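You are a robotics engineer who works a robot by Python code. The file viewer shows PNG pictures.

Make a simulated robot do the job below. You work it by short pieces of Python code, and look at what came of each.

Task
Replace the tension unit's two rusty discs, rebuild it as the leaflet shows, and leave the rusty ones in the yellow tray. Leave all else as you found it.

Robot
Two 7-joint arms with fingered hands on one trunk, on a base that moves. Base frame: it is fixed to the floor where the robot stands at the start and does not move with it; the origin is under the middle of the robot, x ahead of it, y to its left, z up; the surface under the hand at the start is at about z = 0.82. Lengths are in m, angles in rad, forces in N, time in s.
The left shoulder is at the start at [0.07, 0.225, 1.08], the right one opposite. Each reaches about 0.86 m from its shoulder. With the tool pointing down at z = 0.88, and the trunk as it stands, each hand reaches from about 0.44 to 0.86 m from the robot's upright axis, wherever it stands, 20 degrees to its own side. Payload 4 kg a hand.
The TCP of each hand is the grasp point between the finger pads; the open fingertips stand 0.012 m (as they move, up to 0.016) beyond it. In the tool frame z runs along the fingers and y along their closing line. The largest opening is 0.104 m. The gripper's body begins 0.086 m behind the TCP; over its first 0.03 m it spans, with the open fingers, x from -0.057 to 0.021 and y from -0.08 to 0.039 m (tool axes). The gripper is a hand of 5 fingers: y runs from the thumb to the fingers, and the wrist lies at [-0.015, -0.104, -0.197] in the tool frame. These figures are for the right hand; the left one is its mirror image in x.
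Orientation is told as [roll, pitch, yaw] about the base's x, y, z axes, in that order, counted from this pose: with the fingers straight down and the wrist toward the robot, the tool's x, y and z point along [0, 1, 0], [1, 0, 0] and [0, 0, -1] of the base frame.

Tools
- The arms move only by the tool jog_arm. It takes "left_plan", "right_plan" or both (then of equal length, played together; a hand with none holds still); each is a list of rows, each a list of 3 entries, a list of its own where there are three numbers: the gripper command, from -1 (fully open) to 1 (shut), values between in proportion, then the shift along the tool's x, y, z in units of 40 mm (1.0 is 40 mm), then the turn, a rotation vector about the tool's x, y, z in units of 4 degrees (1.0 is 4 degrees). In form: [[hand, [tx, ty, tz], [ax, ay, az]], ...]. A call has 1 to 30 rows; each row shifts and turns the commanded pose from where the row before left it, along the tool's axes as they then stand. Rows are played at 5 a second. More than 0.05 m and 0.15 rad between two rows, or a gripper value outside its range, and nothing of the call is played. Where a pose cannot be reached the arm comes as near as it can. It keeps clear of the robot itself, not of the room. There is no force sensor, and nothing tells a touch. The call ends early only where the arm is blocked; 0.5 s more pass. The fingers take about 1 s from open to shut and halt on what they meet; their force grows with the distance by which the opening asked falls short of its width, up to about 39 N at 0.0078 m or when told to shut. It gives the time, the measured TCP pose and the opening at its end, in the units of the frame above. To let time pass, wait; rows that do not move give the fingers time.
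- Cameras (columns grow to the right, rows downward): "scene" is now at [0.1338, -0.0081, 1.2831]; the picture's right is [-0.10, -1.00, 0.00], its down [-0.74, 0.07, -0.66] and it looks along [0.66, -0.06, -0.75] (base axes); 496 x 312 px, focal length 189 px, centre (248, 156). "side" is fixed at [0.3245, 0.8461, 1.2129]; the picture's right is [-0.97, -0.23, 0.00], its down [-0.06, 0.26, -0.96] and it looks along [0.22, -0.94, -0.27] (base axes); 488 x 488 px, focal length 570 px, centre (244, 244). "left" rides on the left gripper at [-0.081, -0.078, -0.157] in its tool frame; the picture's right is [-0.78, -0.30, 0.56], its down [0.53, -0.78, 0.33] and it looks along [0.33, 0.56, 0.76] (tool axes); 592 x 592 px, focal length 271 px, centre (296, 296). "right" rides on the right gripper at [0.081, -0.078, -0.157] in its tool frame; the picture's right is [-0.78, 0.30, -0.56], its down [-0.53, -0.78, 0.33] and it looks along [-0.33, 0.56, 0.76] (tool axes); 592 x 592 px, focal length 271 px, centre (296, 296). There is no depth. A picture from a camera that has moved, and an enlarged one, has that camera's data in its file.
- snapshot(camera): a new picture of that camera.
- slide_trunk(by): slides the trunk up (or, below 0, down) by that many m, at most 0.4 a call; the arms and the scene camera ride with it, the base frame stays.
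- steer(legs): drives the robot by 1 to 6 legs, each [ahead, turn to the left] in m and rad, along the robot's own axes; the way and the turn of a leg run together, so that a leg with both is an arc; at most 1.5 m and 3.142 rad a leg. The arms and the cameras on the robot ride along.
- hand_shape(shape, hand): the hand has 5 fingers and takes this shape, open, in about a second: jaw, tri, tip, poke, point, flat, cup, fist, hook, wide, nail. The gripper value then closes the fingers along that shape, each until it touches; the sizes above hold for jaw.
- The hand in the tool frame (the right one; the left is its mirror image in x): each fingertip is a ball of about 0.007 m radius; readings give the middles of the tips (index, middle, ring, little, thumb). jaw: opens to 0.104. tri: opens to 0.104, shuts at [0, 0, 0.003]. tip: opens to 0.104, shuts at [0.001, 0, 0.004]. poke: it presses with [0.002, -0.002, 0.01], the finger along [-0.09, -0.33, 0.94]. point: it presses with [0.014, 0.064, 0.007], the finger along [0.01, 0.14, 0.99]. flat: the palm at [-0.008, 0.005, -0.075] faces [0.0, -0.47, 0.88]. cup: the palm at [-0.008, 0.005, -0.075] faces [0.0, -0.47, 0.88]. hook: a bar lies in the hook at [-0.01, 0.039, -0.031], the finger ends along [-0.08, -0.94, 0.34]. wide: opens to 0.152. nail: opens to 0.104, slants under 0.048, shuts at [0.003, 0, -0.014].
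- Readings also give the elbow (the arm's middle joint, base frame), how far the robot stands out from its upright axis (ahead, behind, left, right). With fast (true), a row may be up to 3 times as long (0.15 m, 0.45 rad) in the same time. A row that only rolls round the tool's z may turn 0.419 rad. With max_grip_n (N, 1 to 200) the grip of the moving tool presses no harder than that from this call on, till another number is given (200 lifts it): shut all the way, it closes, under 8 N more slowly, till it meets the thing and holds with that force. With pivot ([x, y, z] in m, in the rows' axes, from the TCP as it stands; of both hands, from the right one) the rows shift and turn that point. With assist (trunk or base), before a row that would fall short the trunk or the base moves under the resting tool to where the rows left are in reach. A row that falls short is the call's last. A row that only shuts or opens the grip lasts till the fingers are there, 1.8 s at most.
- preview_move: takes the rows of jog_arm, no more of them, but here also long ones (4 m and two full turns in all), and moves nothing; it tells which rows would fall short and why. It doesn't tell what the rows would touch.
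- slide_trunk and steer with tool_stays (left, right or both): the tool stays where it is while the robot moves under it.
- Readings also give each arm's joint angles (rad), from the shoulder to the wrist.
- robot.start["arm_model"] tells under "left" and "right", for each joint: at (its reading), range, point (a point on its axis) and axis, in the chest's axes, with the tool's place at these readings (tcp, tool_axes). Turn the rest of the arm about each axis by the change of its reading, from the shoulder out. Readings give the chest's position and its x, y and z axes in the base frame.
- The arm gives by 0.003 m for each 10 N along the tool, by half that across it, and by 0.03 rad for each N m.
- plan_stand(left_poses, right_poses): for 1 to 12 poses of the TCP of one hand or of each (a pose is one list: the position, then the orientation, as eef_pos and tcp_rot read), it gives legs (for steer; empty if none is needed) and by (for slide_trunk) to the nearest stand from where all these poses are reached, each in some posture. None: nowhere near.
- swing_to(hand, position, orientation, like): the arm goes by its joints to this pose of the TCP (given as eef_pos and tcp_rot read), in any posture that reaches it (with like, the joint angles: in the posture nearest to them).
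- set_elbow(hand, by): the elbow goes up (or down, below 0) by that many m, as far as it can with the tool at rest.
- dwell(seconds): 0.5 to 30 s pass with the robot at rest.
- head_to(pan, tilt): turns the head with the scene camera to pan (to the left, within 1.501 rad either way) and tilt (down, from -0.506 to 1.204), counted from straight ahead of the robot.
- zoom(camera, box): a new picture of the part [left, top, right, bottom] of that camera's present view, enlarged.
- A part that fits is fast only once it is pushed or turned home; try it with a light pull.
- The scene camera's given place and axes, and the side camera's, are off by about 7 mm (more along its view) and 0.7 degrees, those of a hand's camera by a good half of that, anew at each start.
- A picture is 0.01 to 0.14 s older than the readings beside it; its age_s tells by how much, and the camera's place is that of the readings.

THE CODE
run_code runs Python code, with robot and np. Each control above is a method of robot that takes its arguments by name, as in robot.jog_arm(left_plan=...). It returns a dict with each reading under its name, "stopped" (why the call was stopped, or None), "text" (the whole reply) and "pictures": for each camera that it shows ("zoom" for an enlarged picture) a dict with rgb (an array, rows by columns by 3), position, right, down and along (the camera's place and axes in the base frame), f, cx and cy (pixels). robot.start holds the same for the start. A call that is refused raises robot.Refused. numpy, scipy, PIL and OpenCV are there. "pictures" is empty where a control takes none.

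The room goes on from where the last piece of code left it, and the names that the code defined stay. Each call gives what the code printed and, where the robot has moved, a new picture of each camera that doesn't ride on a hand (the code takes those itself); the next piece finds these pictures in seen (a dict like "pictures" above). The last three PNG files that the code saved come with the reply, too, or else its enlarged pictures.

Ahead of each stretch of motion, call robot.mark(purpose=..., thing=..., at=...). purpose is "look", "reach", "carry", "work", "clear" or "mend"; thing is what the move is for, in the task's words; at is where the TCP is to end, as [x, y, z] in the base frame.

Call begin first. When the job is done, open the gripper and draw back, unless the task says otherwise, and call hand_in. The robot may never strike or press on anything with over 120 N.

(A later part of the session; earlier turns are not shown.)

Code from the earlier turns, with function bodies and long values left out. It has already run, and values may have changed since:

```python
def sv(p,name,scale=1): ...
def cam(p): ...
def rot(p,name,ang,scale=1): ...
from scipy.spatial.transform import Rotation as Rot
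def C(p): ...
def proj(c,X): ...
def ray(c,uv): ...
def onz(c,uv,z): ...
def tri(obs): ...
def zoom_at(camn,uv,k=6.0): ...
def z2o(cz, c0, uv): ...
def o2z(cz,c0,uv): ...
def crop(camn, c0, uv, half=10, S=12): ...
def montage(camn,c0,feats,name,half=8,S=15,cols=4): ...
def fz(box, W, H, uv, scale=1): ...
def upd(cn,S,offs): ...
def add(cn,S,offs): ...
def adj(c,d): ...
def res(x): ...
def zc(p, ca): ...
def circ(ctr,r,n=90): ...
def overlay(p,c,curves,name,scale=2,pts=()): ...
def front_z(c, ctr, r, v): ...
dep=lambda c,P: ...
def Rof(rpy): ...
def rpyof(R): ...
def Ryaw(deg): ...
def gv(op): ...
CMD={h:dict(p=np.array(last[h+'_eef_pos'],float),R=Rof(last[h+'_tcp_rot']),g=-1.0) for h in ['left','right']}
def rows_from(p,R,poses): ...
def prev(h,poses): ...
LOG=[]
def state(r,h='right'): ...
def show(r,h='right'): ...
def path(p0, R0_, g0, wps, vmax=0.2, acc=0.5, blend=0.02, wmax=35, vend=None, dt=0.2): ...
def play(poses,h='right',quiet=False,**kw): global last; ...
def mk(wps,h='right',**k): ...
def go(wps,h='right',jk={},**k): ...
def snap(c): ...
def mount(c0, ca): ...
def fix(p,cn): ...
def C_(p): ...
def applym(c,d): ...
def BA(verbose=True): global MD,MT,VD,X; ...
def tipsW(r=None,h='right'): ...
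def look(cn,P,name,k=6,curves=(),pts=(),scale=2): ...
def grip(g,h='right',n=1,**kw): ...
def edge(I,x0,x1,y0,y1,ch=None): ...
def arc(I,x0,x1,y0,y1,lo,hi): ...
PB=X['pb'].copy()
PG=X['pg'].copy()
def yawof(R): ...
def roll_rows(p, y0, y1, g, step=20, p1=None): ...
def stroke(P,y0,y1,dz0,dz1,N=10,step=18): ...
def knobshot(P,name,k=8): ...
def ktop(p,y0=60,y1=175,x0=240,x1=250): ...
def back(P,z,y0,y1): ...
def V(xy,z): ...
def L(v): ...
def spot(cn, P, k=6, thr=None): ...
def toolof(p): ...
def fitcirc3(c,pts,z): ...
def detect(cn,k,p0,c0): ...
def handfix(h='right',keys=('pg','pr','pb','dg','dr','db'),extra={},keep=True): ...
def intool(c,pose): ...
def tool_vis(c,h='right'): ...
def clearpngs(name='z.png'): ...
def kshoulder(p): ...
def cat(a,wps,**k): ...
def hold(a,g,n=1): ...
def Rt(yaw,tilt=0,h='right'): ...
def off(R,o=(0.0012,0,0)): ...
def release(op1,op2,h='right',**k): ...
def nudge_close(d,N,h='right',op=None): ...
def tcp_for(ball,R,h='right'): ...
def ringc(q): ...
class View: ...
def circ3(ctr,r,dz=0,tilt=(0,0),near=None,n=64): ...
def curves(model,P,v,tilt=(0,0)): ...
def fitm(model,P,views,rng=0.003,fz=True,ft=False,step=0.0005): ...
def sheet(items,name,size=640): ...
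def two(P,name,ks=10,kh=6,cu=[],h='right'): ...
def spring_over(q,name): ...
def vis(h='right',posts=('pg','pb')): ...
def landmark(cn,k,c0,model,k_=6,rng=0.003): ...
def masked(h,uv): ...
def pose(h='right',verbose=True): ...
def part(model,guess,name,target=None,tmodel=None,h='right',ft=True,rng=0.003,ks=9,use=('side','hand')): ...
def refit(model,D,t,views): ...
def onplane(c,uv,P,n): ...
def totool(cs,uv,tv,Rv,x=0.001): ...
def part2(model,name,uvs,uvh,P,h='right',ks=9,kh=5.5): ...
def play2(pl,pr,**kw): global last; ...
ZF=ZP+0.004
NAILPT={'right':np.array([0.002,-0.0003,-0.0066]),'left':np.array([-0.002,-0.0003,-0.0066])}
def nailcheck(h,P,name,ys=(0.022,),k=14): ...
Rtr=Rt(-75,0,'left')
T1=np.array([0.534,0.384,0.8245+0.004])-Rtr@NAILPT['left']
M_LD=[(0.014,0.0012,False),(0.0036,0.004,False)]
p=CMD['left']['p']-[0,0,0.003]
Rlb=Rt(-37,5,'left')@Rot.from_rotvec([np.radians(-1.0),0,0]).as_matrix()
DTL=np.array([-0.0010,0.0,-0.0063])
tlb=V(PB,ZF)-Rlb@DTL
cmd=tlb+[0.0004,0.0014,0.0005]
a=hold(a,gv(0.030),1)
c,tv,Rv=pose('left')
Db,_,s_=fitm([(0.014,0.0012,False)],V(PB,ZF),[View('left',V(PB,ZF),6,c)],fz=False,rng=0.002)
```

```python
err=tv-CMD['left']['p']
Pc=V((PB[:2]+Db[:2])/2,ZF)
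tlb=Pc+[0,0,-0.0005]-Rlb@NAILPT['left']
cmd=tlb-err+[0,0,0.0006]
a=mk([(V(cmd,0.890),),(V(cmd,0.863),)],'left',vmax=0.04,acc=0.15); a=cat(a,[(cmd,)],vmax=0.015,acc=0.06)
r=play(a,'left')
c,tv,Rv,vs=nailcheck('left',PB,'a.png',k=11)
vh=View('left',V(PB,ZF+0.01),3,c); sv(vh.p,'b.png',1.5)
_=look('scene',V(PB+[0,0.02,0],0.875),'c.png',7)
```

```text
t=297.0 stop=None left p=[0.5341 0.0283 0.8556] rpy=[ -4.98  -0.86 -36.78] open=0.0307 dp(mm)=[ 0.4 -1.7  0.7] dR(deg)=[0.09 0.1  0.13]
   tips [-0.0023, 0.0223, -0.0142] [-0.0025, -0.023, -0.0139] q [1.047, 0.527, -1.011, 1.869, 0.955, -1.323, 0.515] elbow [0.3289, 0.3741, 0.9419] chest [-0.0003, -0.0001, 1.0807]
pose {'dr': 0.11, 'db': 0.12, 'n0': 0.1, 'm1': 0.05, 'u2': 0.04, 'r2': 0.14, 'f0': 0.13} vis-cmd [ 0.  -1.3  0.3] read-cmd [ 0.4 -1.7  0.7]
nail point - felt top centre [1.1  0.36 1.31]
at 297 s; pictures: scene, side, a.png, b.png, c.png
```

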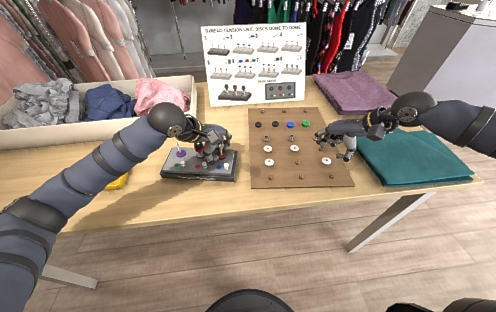

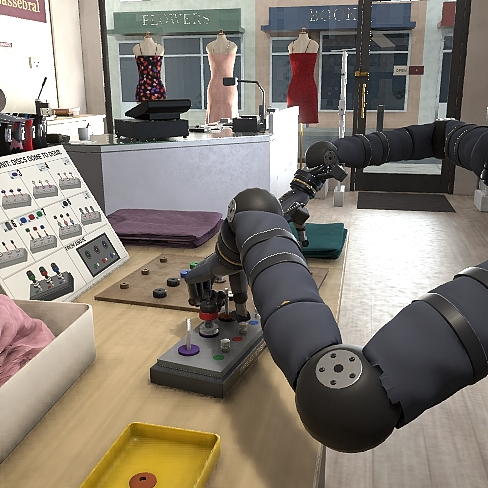

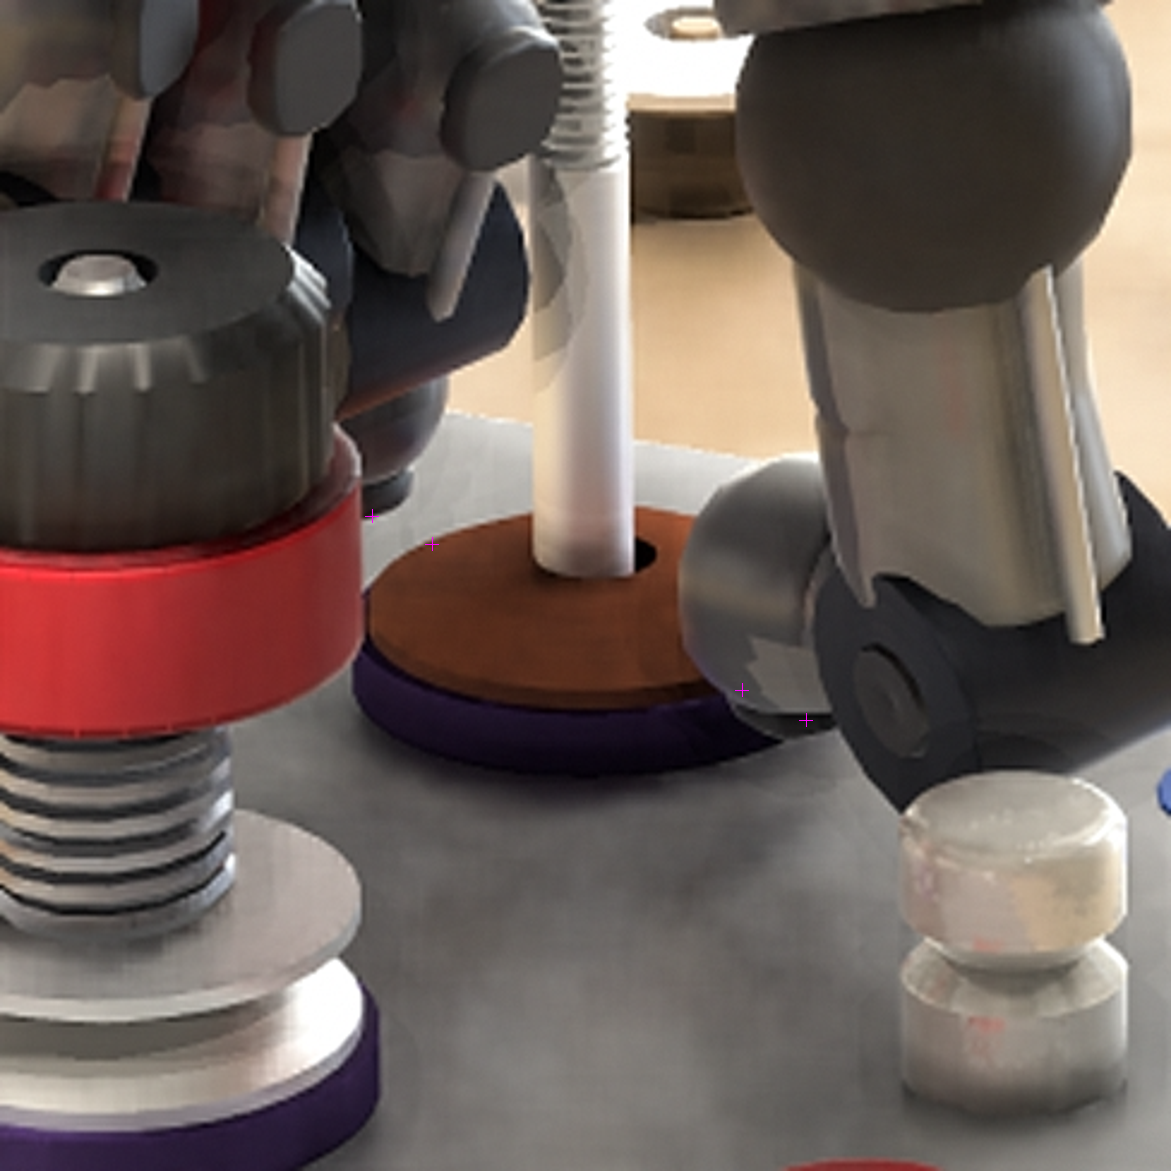

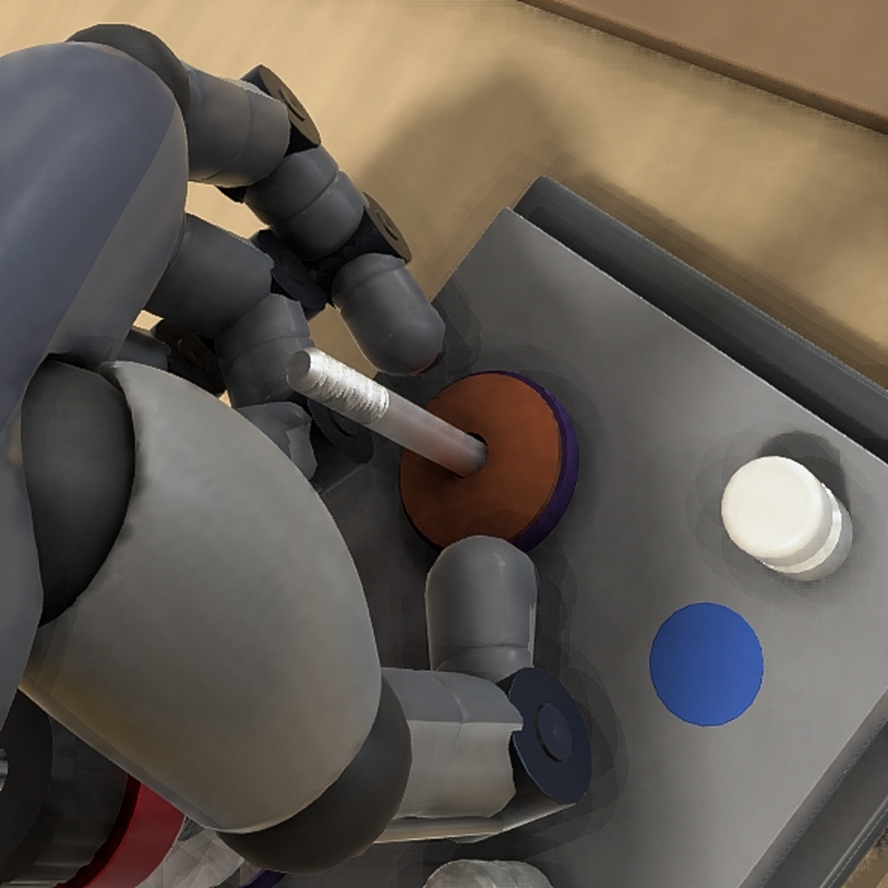

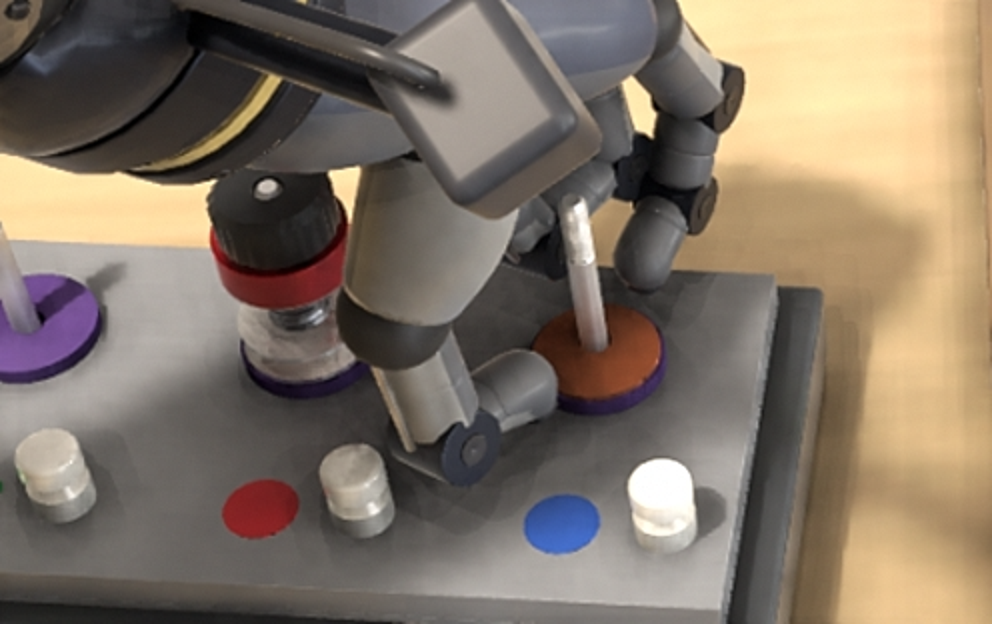

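```python
p=CMD['left']['p']+[-0.0012,-0.0005,-0.0015]
r=play([(p,Rlb,gv(0.030))]*2,'left')
c,tv,Rv,vs=nailcheck('left',PB,'a.png',k=11)
```

```text
t=297.5 stop=None left p=[0.5323 0.0284 0.8535] rpy=[ -4.98  -0.86 -36.78] open=0.0307 dp(mm)=[-0.2 -1.1  0.1] dR(deg)=[0.09 0.1  0.13]
   tips [-0.0023, 0.0223, -0.0142] [-0.0025, -0.023, -0.0139] q [1.044, 0.529, -1.011, 1.873, 0.951, -1.321, 0.517] elbow [0.3276, 0.3762, 0.9445] chest [-0.0003, -0.0001, 1.0807]
pose {'dr': 0.1, 'db': 0.09, 'n0': 0.12, 'm1': 0.03, 'u2': 0.07, 'r2': 0.15, 'f0': 0.18} vis-cmd [ 0.4 -0.8  0.8] read-cmd [-0.2 -1.1  0.1]
nail point - felt top centre [0.3  0.37 0.35]
at 298 s; pictures: scene, side, a.png
```

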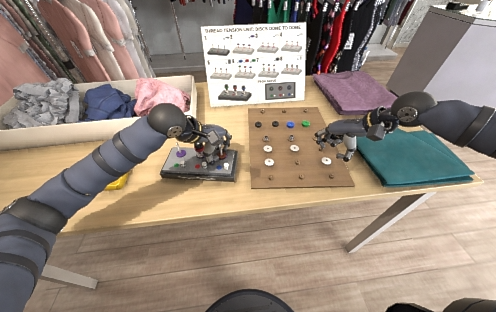

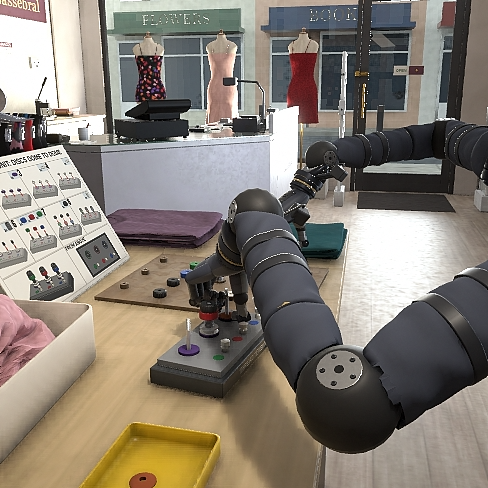

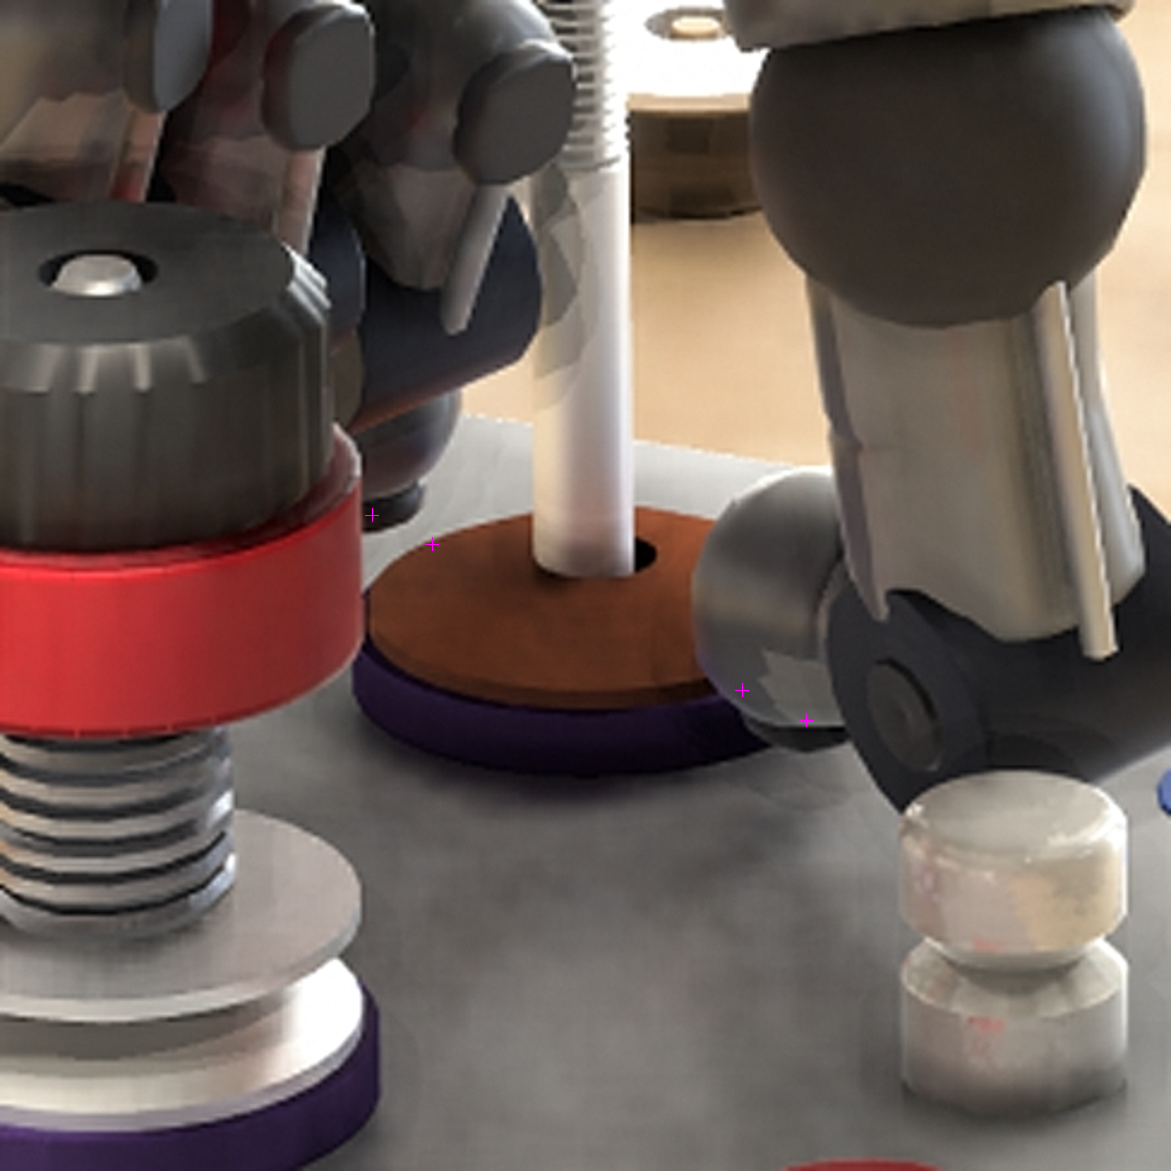

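```python
import inspect
robot.mark(purpose="reach", thing="rusty disc on the blue post", at=[0.532,0.029,0.8525])
p=CMD['left']['p']+np.array([-0.0006,-0.0004,-0.0009])
play([(p,CMD['left']['R'],CMD['left']['g'])],'left')
c,tv,Rv,vs=nailcheck('left',PB,'nc.png',k=11)
```

```text
t=297.9 stop=None left p=[0.5326 0.0273 0.8523] rpy=[ -4.98  -0.86 -36.78] open=0.0307 dp(mm)=[ 0.7 -1.8 -0.2] dR(deg)=[0.09 0.1  0.13]
   tips [-0.0023, 0.0223, -0.0142] [-0.0025, -0.023, -0.0139] q [1.04, 0.527, -1.012, 1.874, 0.948, -1.319, 0.52] elbow [0.3286, 0.3754, 0.9431] chest [-0.0002, -0.0001, 1.0807]
pose {'dr': 0.1, 'db': 0.1, 'n0': 0.13, 'n1': 0.05, 'm1': 0.08, 'u2': 0.03, 'r2': 0.16, 'f0': 0.18} vis-cmd [ 0.2 -0.8  0.5] read-cmd [ 0.7 -1.8 -0.2]
nail point - felt top centre [-0.58 -0.06 -0.92]
at 298 s; pictures: scene, side, nc.png
```

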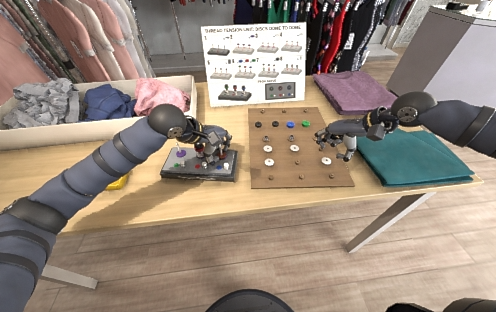

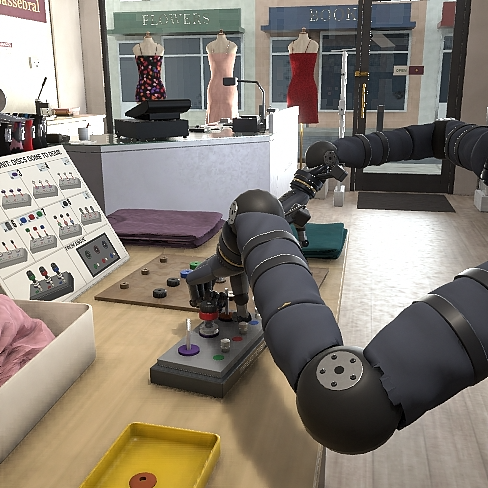

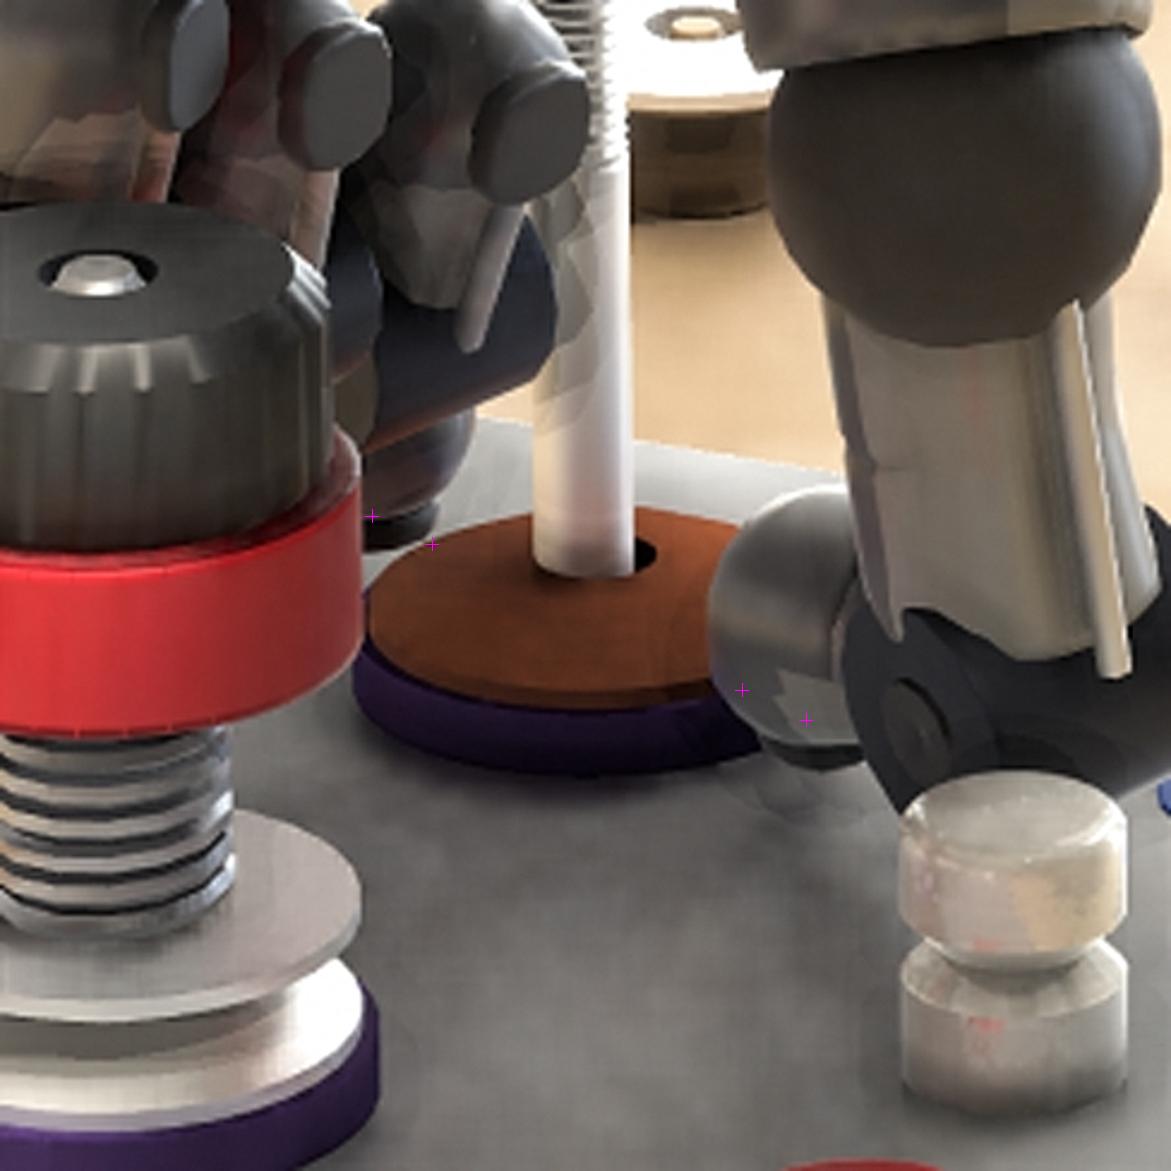

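```python
nudge_close([0.0001,0,0.0004],3,'left')
c,tv,Rv,vs=nailcheck('left',PB,'nc.png',k=11)
vh=View('left',V(PB,ZF+0.002),6,c); overlay(vh.p,vh.c,[],'nh.png',scale=1.6)
```

```text
t=299.2 stop=None left p=[0.5331 0.0278 0.8527] rpy=[ -4.98  -0.86 -36.78] open=0.0235 dp(mm)=[ 1.1 -1.3 -0.2] dR(deg)=[0.09 0.1  0.13]
   tips [-0.0028, 0.0189, -0.0144] [-0.0028, -0.02, -0.0149] q [1.042, 0.529, -1.012, 1.874, 0.949, -1.319, 0.517] elbow [0.3297, 0.3797, 0.9417] chest [-0.0002, -0.0001, 1.0807]
pose {'dr': 0.12, 'db': 0.1, 'n0': 0.11, 'm1': 0.03, 'u2': 0.04, 'r2': 0.15, 'f0': 0.67} vis-cmd [ 0.1 -0.8 -0.1] read-cmd [ 1.1 -1.3 -0.2]
nail point - felt top centre [-0.51  0.02 -1.05]
at 299 s; pictures: scene, side, nc.png, nh.png
```

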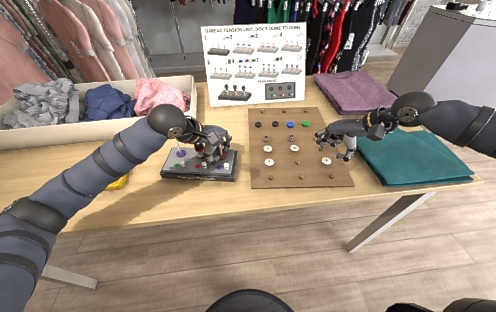

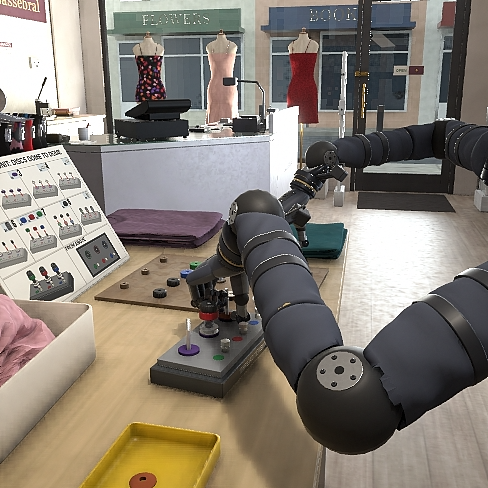

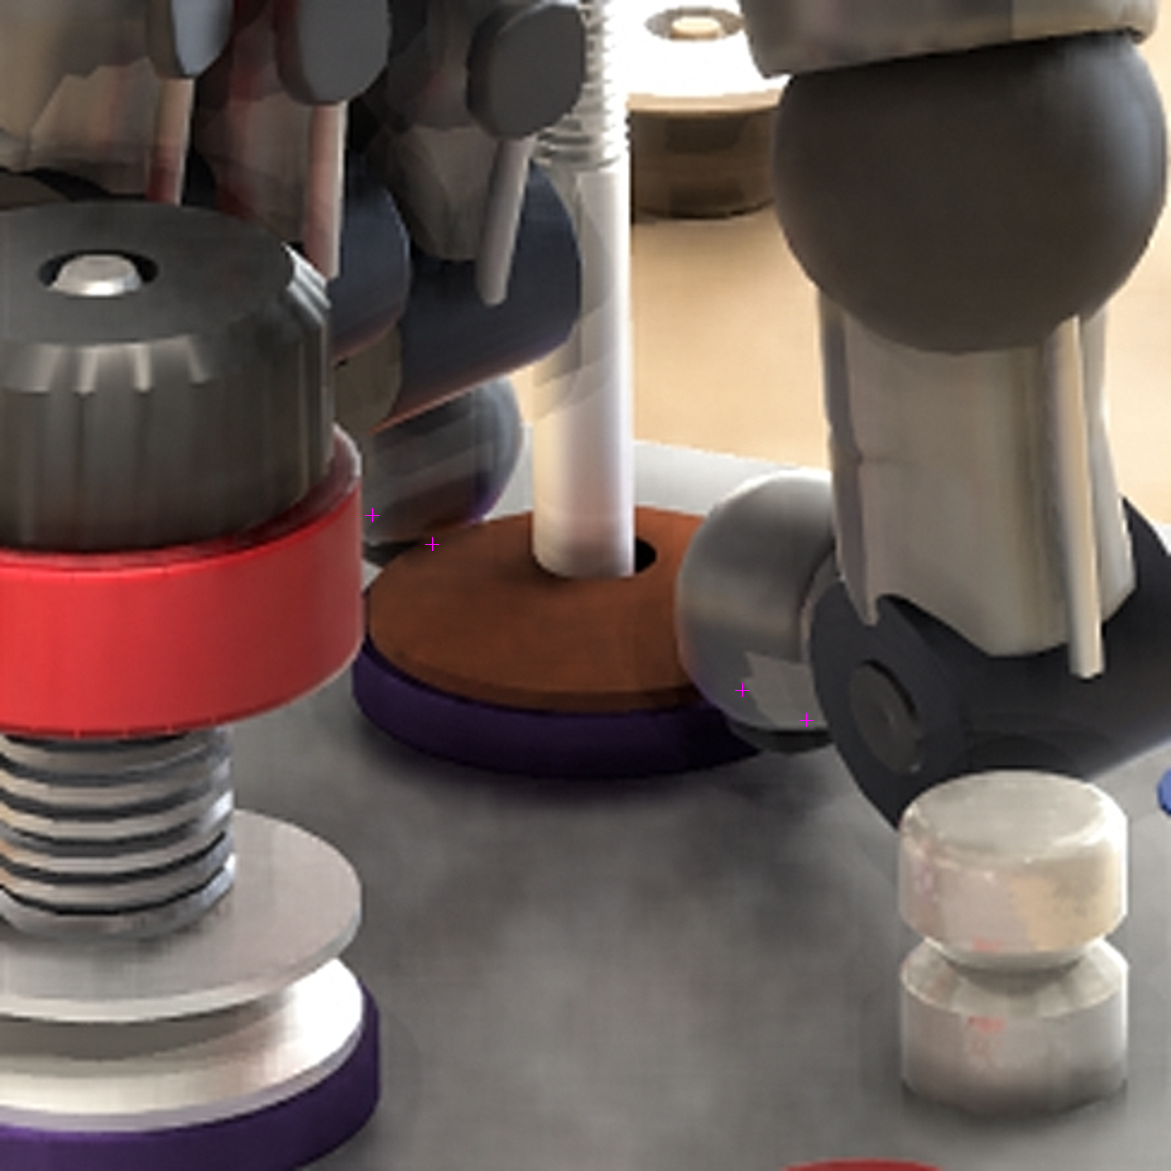

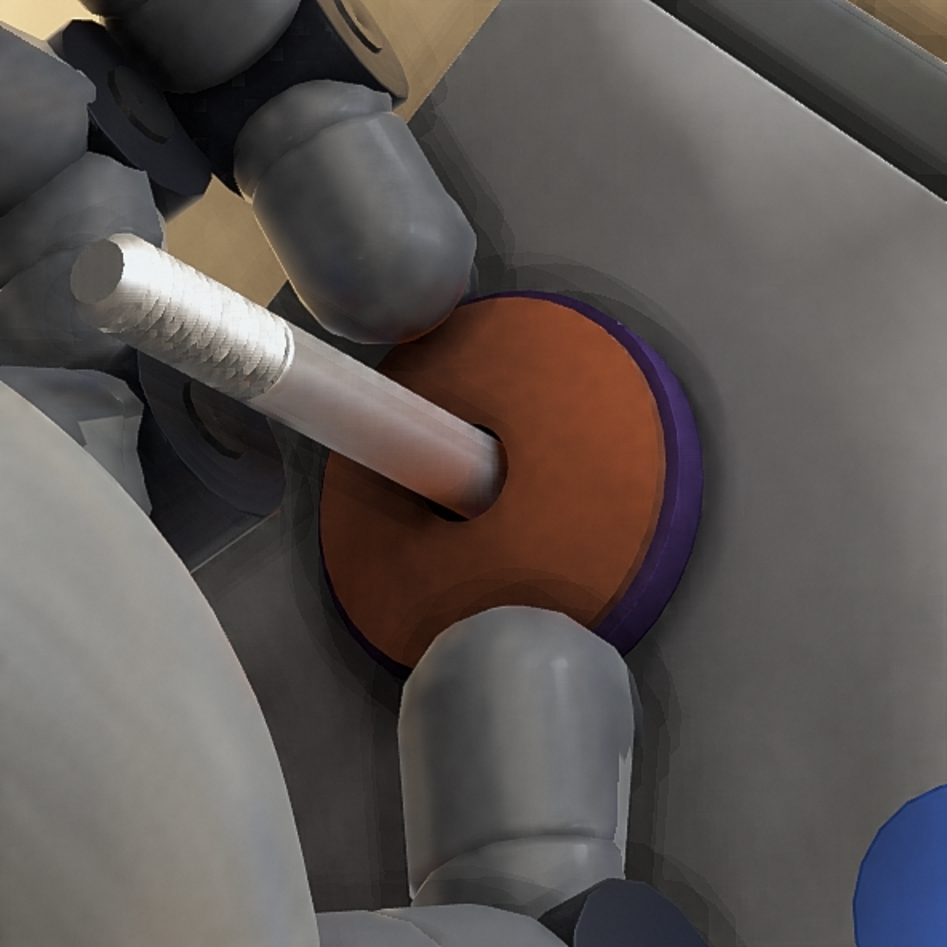

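```python
for t,h,p,R,r in LOG:
    if h=='left':
        print(t,np.round(p,4),r['left_opening'],r['left_fingertips'][0],r['left_fingertips'][4],np.round(np.degrees(r['left_tcp_rot']),1))
```

```text
261.3 [0.5553 0.1559 0.868 ] 0.0363 [-0.0021, 0.0262, -0.0142] [-0.0024, -0.0255, -0.0145] [ -5.   -0.2 -11.9]
262.7 [0.5553 0.1559 0.8552] 0.0363 [-0.0021, 0.0262, -0.0142] [-0.0024, -0.0255, -0.0145] [ -5.   -0.2 -11.9]
264.4 [0.5553 0.1559 0.8541] 0.0279 [-0.0021, 0.0211, -0.0136] [-0.0022, -0.0224, -0.0153] [ -5.   -0.2 -11.9]
265.7 [0.5555 0.1557 0.8544] 0.0213 [-0.0026, 0.0181, -0.0142] [-0.0013, -0.0173, -0.0153] [ -5.   -0.1 -11.9]
267.0 [0.5558 0.1557 0.8604] 0.0056 [-0.004, 0.009, -0.0128] [-0.0018, -0.0111, -0.0139] [ -5.   -0.2 -11.9]
267.9 [0.5558 0.1557 0.8604] 0.0289 [-0.0017, 0.0227, -0.0141] [-0.0024, -0.0235, -0.014] [ -5.   -0.2 -11.9]
269.0 [0.5556 0.1555 0.8538] 0.0291 [-0.0017, 0.0227, -0.0141] [-0.0024, -0.0235, -0.014] [ -4.9  -0.6 -11.9]
270.3 [0.555  0.1556 0.8536] 0.023 [-0.0021, 0.0192, -0.0133] [-0.0014, -0.0189, -0.0151] [ -4.9  -0.6 -11.9]
271.3 [0.5552 0.1556 0.8596] 0.0228 [-0.0028, 0.0195, -0.0128] [-0.0014, -0.0189, -0.0151] [ -4.9  -0.6 -11.9]
273.8 [0.5557 0.1555 0.9066] 0.0 [-0.0046, 0.0055, -0.013] [-0.0017, -0.0074, -0.0138] [ -4.9  -0.6 -11.9]
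275.1 [0.5557 0.1555 0.9066] 0.0295 [-0.0016, 0.0216, -0.0139] [-0.0022, -0.0234, -0.0148] [ -4.9  -0.6 -11.9]
277.5 [0.5552 0.1554 0.8536] 0.0296 [-0.0016, 0.0216, -0.0139] [-0.0022, -0.0234, -0.0148] [ -4.9  -0.6 -11.9]
279.2 [0.5555 0.1555 0.8529] 0.0223 [-0.0021, 0.0171, -0.0143] [-0.0021, -0.0196, -0.0152] [ -4.9  -0.6 -11.9]
280.1 [0.5553 0.1555 0.8522] 0.0224 [-0.0021, 0.0171, -0.0143] [-0.0021, -0.0193, -0.015] [ -5.3   1.1 -11.9]
280.7 [0.5553 0.1555 0.8522] 0.0214 [-0.0021, 0.0171, -0.0143] [-0.0021, -0.0193, -0.015] [ -5.2   1.3 -11.9]
282.0 [0.5557 0.1554 0.8592] 0.0205 [-0.0023, 0.0183, -0.013] [-0.0027, -0.0193, -0.0144] [ -5.2   1.4 -12. ]
283.5 [0.5563 0.1558 0.8782] 0.0212 [-0.0026, 0.0176, -0.0131] [-0.0015, -0.0187, -0.0149] [ -5.2   1.4 -11.9]
285.4 [0.5564 0.1565 0.9092] 0.0212 [-0.0026, 0.0176, -0.0131] [-0.0015, -0.0187, -0.0149] [ -5.2   1.4 -11.9]
289.5 [0.5344 0.3848 0.8235] 0.0213 [-0.0027, 0.0175, -0.0139] [-0.0015, -0.0187, -0.0149] [  0.1   0.  -75.1]
289.9 [0.5344 0.3848 0.8205] 0.0213 [-0.0027, 0.0175, -0.0139] [-0.0015, -0.0187, -0.0149] [  0.1   0.  -75.1]
291.2 [0.5344 0.3848 0.8205] 0.033 [-0.0026, 0.0238, -0.0139] [-0.0022, -0.0249, -0.0149] [  0.1   0.  -75.1]
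294.7 [0.5338 0.0296 0.9   ] 0.0306 [-0.0023, 0.0223, -0.0142] [-0.0025, -0.023, -0.0139] [ -5.   -0.9 -36.8]
297.0 [0.5337 0.03   0.8549] 0.0307 [-0.0023, 0.0223, -0.0142] [-0.0025, -0.023, -0.0139] [ -5.   -0.9 -36.8]
297.5 [0.5325 0.0295 0.8534] 0.0307 [-0.0023, 0.0223, -0.0142] [-0.0025, -0.023, -0.0139] [ -5.   -0.9 -36.8]
297.9 [0.5319 0.0291 0.8525] 0.0307 [-0.0023, 0.0223, -0.0142] [-0.0025, -0.023, -0.0139] [ -5.   -0.9 -36.8]
299.2 [0.532  0.0291 0.8529] 0.0235 [-0.0028, 0.0189, -0.0144] [-0.0028, -0.02, -0.0149] [ -5.   -0.9 -36.8]
at 299 s; pictures: none, as the robot has not moved
```

```python
p=CMD['left']['p']+np.array([0,0,0.0007]); R=CMD['left']['R']
play([(CMD['left']['p'],R,gv(0.0275)),(p,R,gv(0.0275))],'left')
c,tv,Rv,vs=nailcheck('left',PB,'nc.png',k=11)
```

```text
t=300.1 stop=None left p=[0.5328 0.0284 0.8528] rpy=[ -4.98  -0.86 -36.78] open=0.0266 dp(mm)=[ 0.8 -0.7 -0.8] dR(deg)=[0.09 0.1  0.13]
   tips [-0.0036, 0.0204, -0.013] [-0.0017, -0.0214, -0.016] q [1.044, 0.525, -1.012, 1.873, 0.949, -1.323, 0.518] elbow [0.3288, 0.3757, 0.9429] chest [-0.0003, -0.0002, 1.0807]
pose {'dr': 0.12, 'db': 0.11, 'n0': 0.12, 'n1': 0.03, 'm1': 0.03, 'u2': 0.04, 'r2': 0.1, 'f0': 0.18} vis-cmd [ 0.1 -2.   0.2] read-cmd [ 0.8 -0.7 -0.8]
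nail point - felt top centre [-0.51 -1.23 -0.12]
at 300 s; pictures: scene, side, nc.png
```

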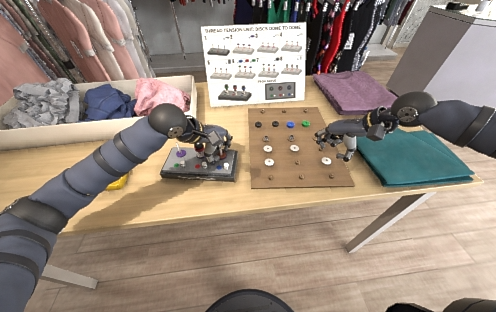

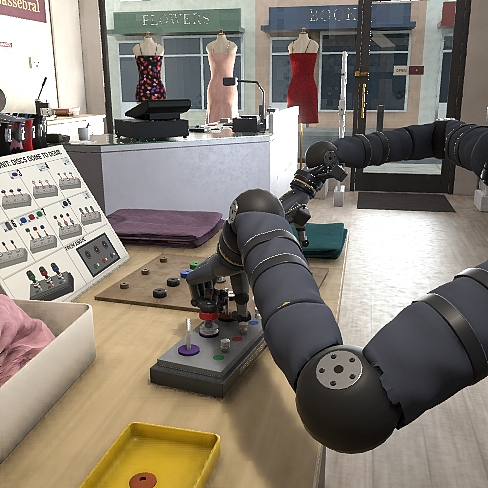

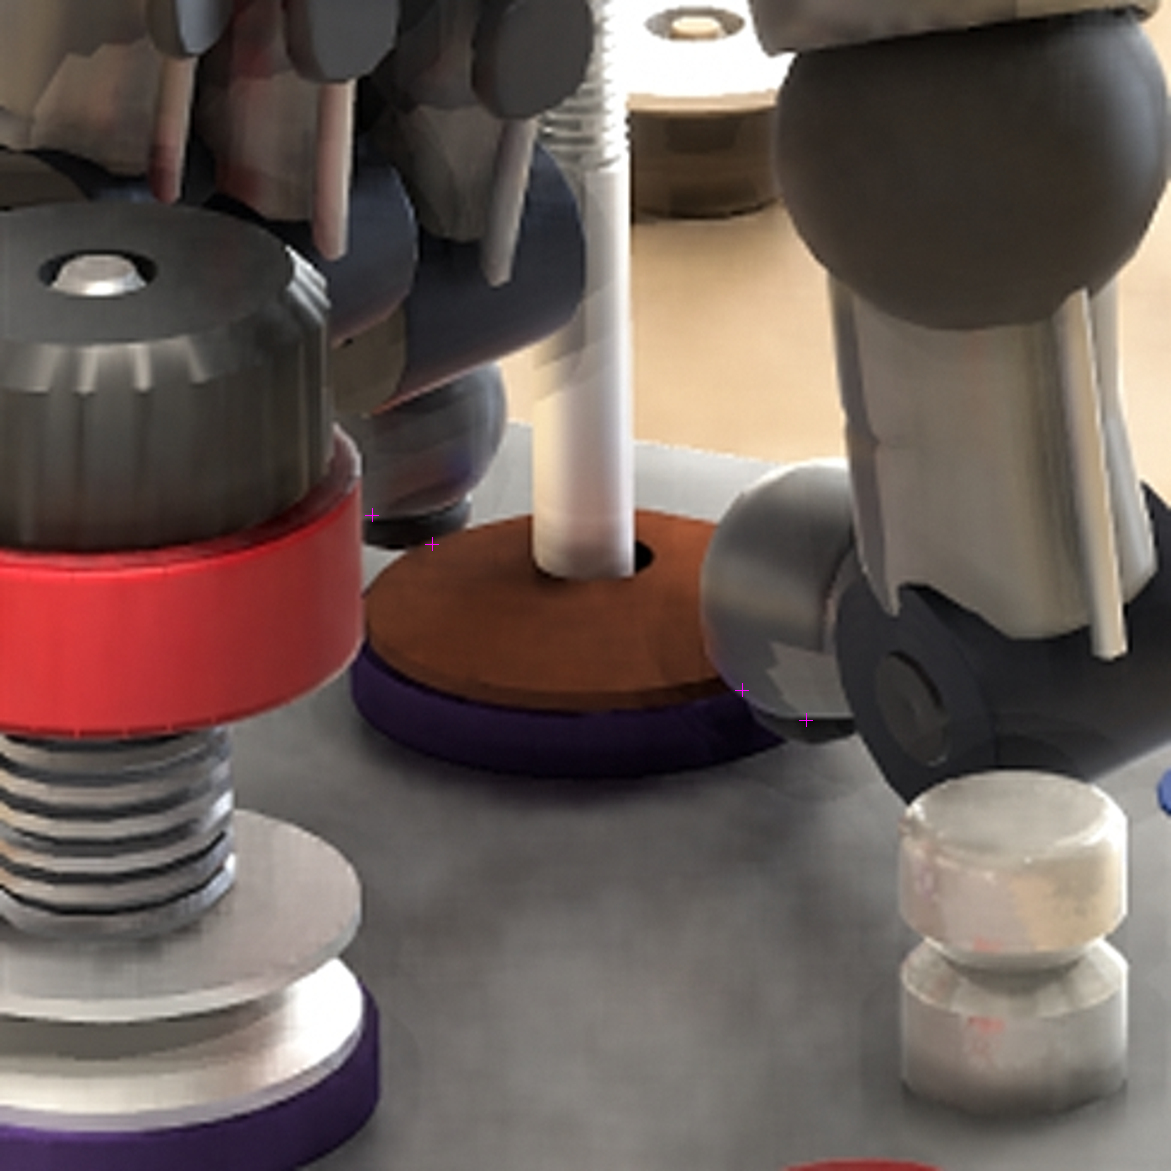

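```python
nudge_close([0.0,0.0004,-0.0002],3,'left')
c,tv,Rv,vs=nailcheck('left',PB,'nc.png',k=11)
vh=View('left',V(PB,ZF+0.002),8,c); overlay(vh.p,vh.c,[],'nh.png',scale=1.6)
```

```text
t=301.4 stop=None left p=[0.5324 0.0266 0.8531] rpy=[ -4.98  -0.86 -36.78] open=0.0206 dp(mm)=[ 0.4 -2.9 -0.3] dR(deg)=[0.09 0.1  0.13]
   tips [-0.0025, 0.0175, -0.0132] [-0.002, -0.019, -0.0158] q [1.044, 0.527, -1.011, 1.873, 0.949, -1.321, 0.517] elbow [0.329, 0.3756, 0.9417] chest [-0.0004, 0.0, 1.0807]
pose {'dr': 0.11, 'db': 0.1, 'n0': 0.08, 'm1': 0.01, 'u2': 0.02, 'r2': 0.13, 'f0': 0.14} vis-cmd [ 0.4 -1.4  0.5] read-cmd [ 0.4 -2.9 -0.3]
nail point - felt top centre [-0.19 -0.18 -0.03]
at 301 s; pictures: scene, side, nc.png, nh.png
```

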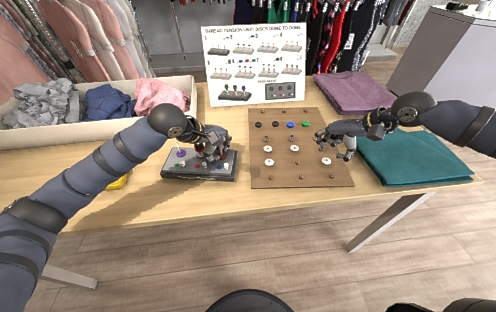

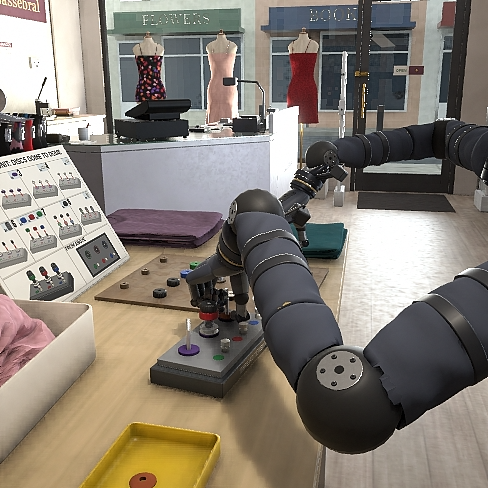

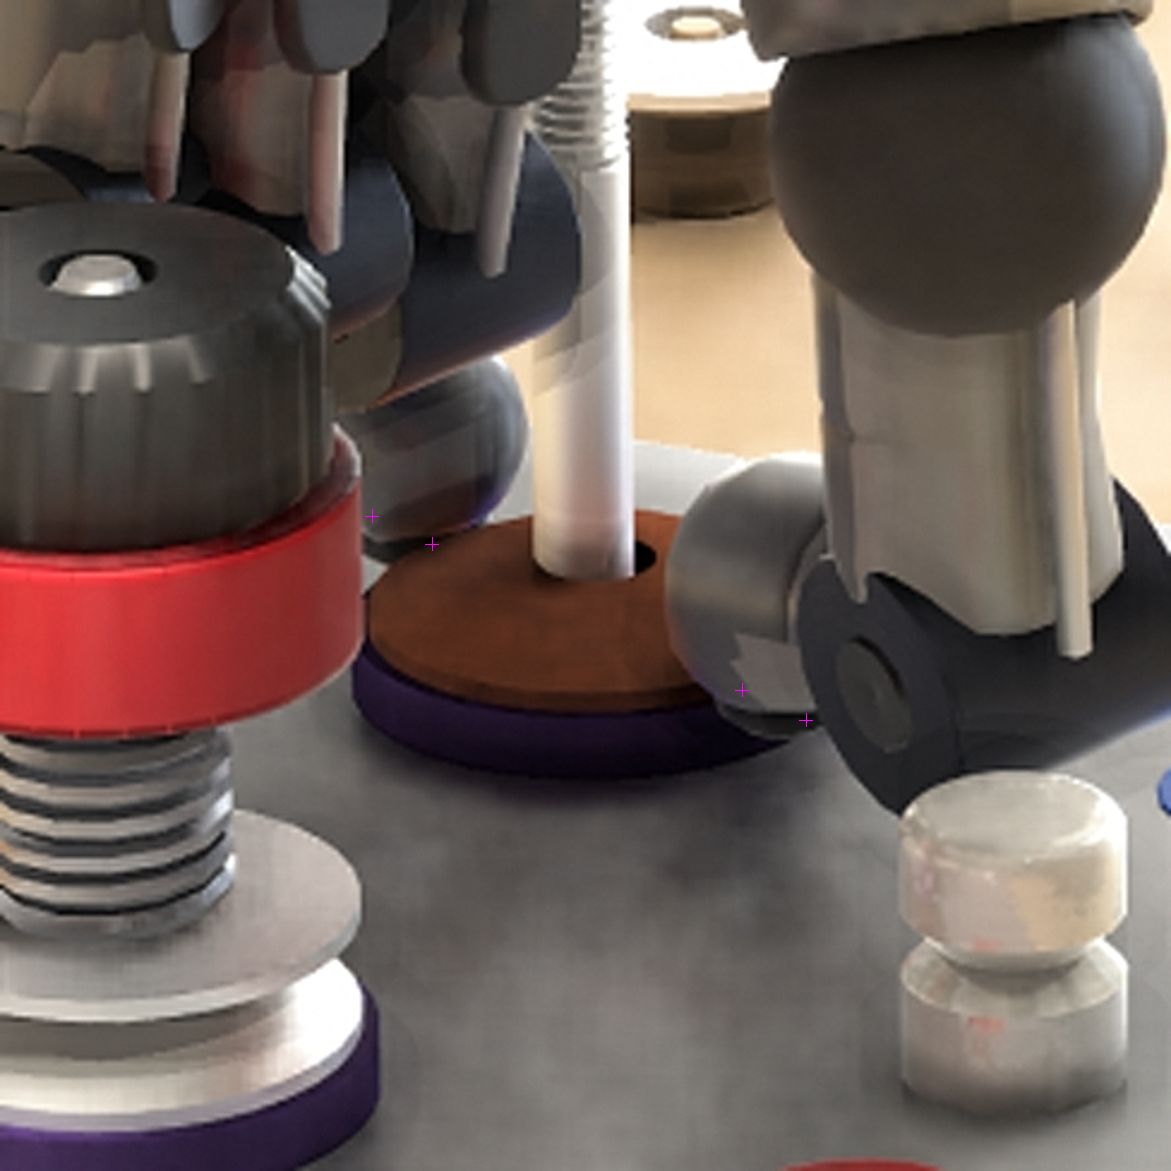

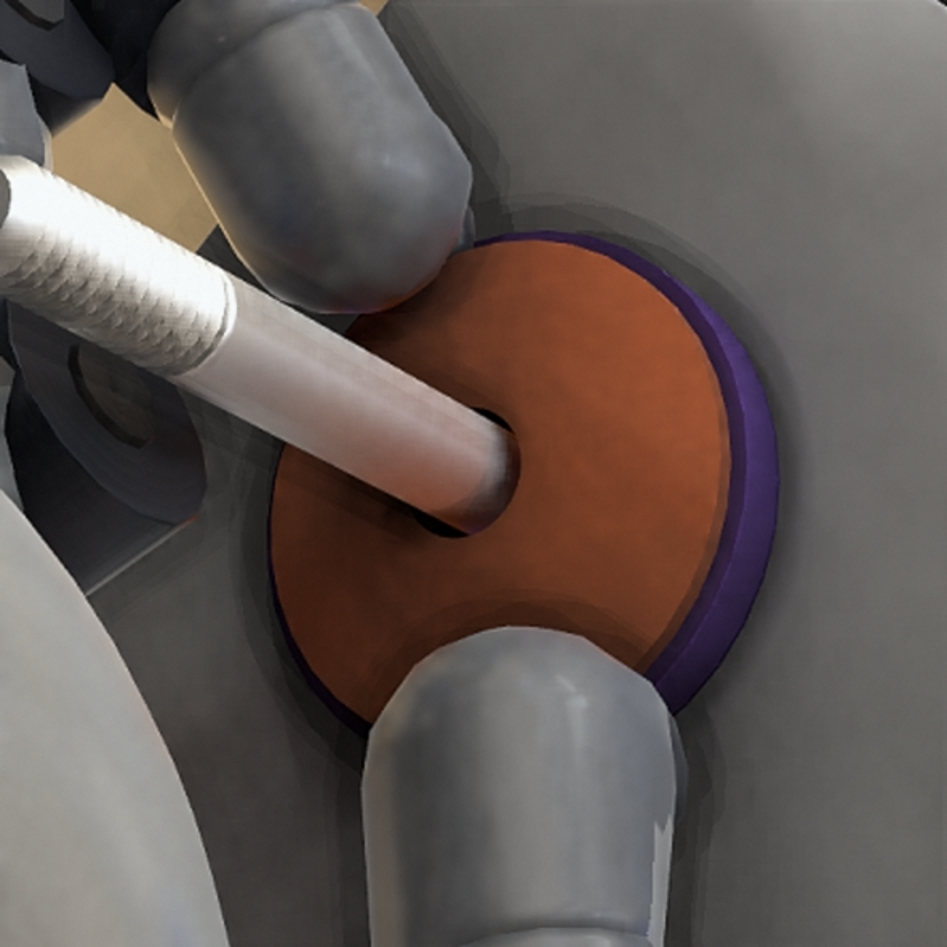

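```python
robot.mark(purpose="carry", thing="rusty disc from the blue post to the yellow tray", at=[0.503,0.386,0.8205])
p=CMD['left']['p'].copy(); R=CMD['left']['R']
play([(p+[0,0,-0.0005],R,1.0)],'left',max_grip_n=8)
go([(p+[0.0001,0.0001,0.0065],R,1.0)],'left',vmax=0.012)
D,t,Dt=part(M_LD,V(PB,ZF+0.0065),'pt.png',V(PB,ZF),h='left',rng=0.0024,ks=11)
```

```text
t=302.1 stop=None left p=[0.5337 0.0278 0.8519] rpy=[ -4.98  -0.86 -36.67] open=0.0203 dp(mm)=[ 1.7 -1.7 -1. ] dR(deg)=[0.09 0.1  0.24]
   tips [-0.0018, 0.0165, -0.0127] [-0.002, -0.019, -0.0158] q [1.044, 0.524, -1.012, 1.871, 0.949, -1.321, 0.518] elbow [0.3288, 0.3794, 0.9396] chest [-0.0005, 0.0, 1.0807]
t=303.5 stop=None left p=[0.5336 0.0278 0.859 ] rpy=[ -4.98  -0.86 -36.78] open=0.0196 dp(mm)=[ 1.5 -1.8 -0.9] dR(deg)=[0.09 0.1  0.13]
   tips [-0.0018, 0.0165, -0.0127] [-0.002, -0.019, -0.0158] q [1.052, 0.524, -1.005, 1.873, 0.958, -1.332, 0.518] elbow [0.3299, 0.3763, 0.9461] chest [-0.0002, -0.0001, 1.0807]
pose {'dr': 0.71, 'db': 0.4, 'n0': 0.04, 'n1': 0.11, 'm1': 0.03, 'u2': 0.12, 'r2': 0.14, 'f0': 0.12, 'pg': 3.41} vis-cmd [ 0.4 -1.7 -0.7] read-cmd [ 1.5 -1.8 -0.9]
part [0.5327 0.0279 0.8644] tilt [ 0.7 -0.3] score 0.61 in tool [-0.35  0.19 -5.14] vs target [-0.38  0.    4.45]
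at 304 s; pictures: scene, side, pt.png
```

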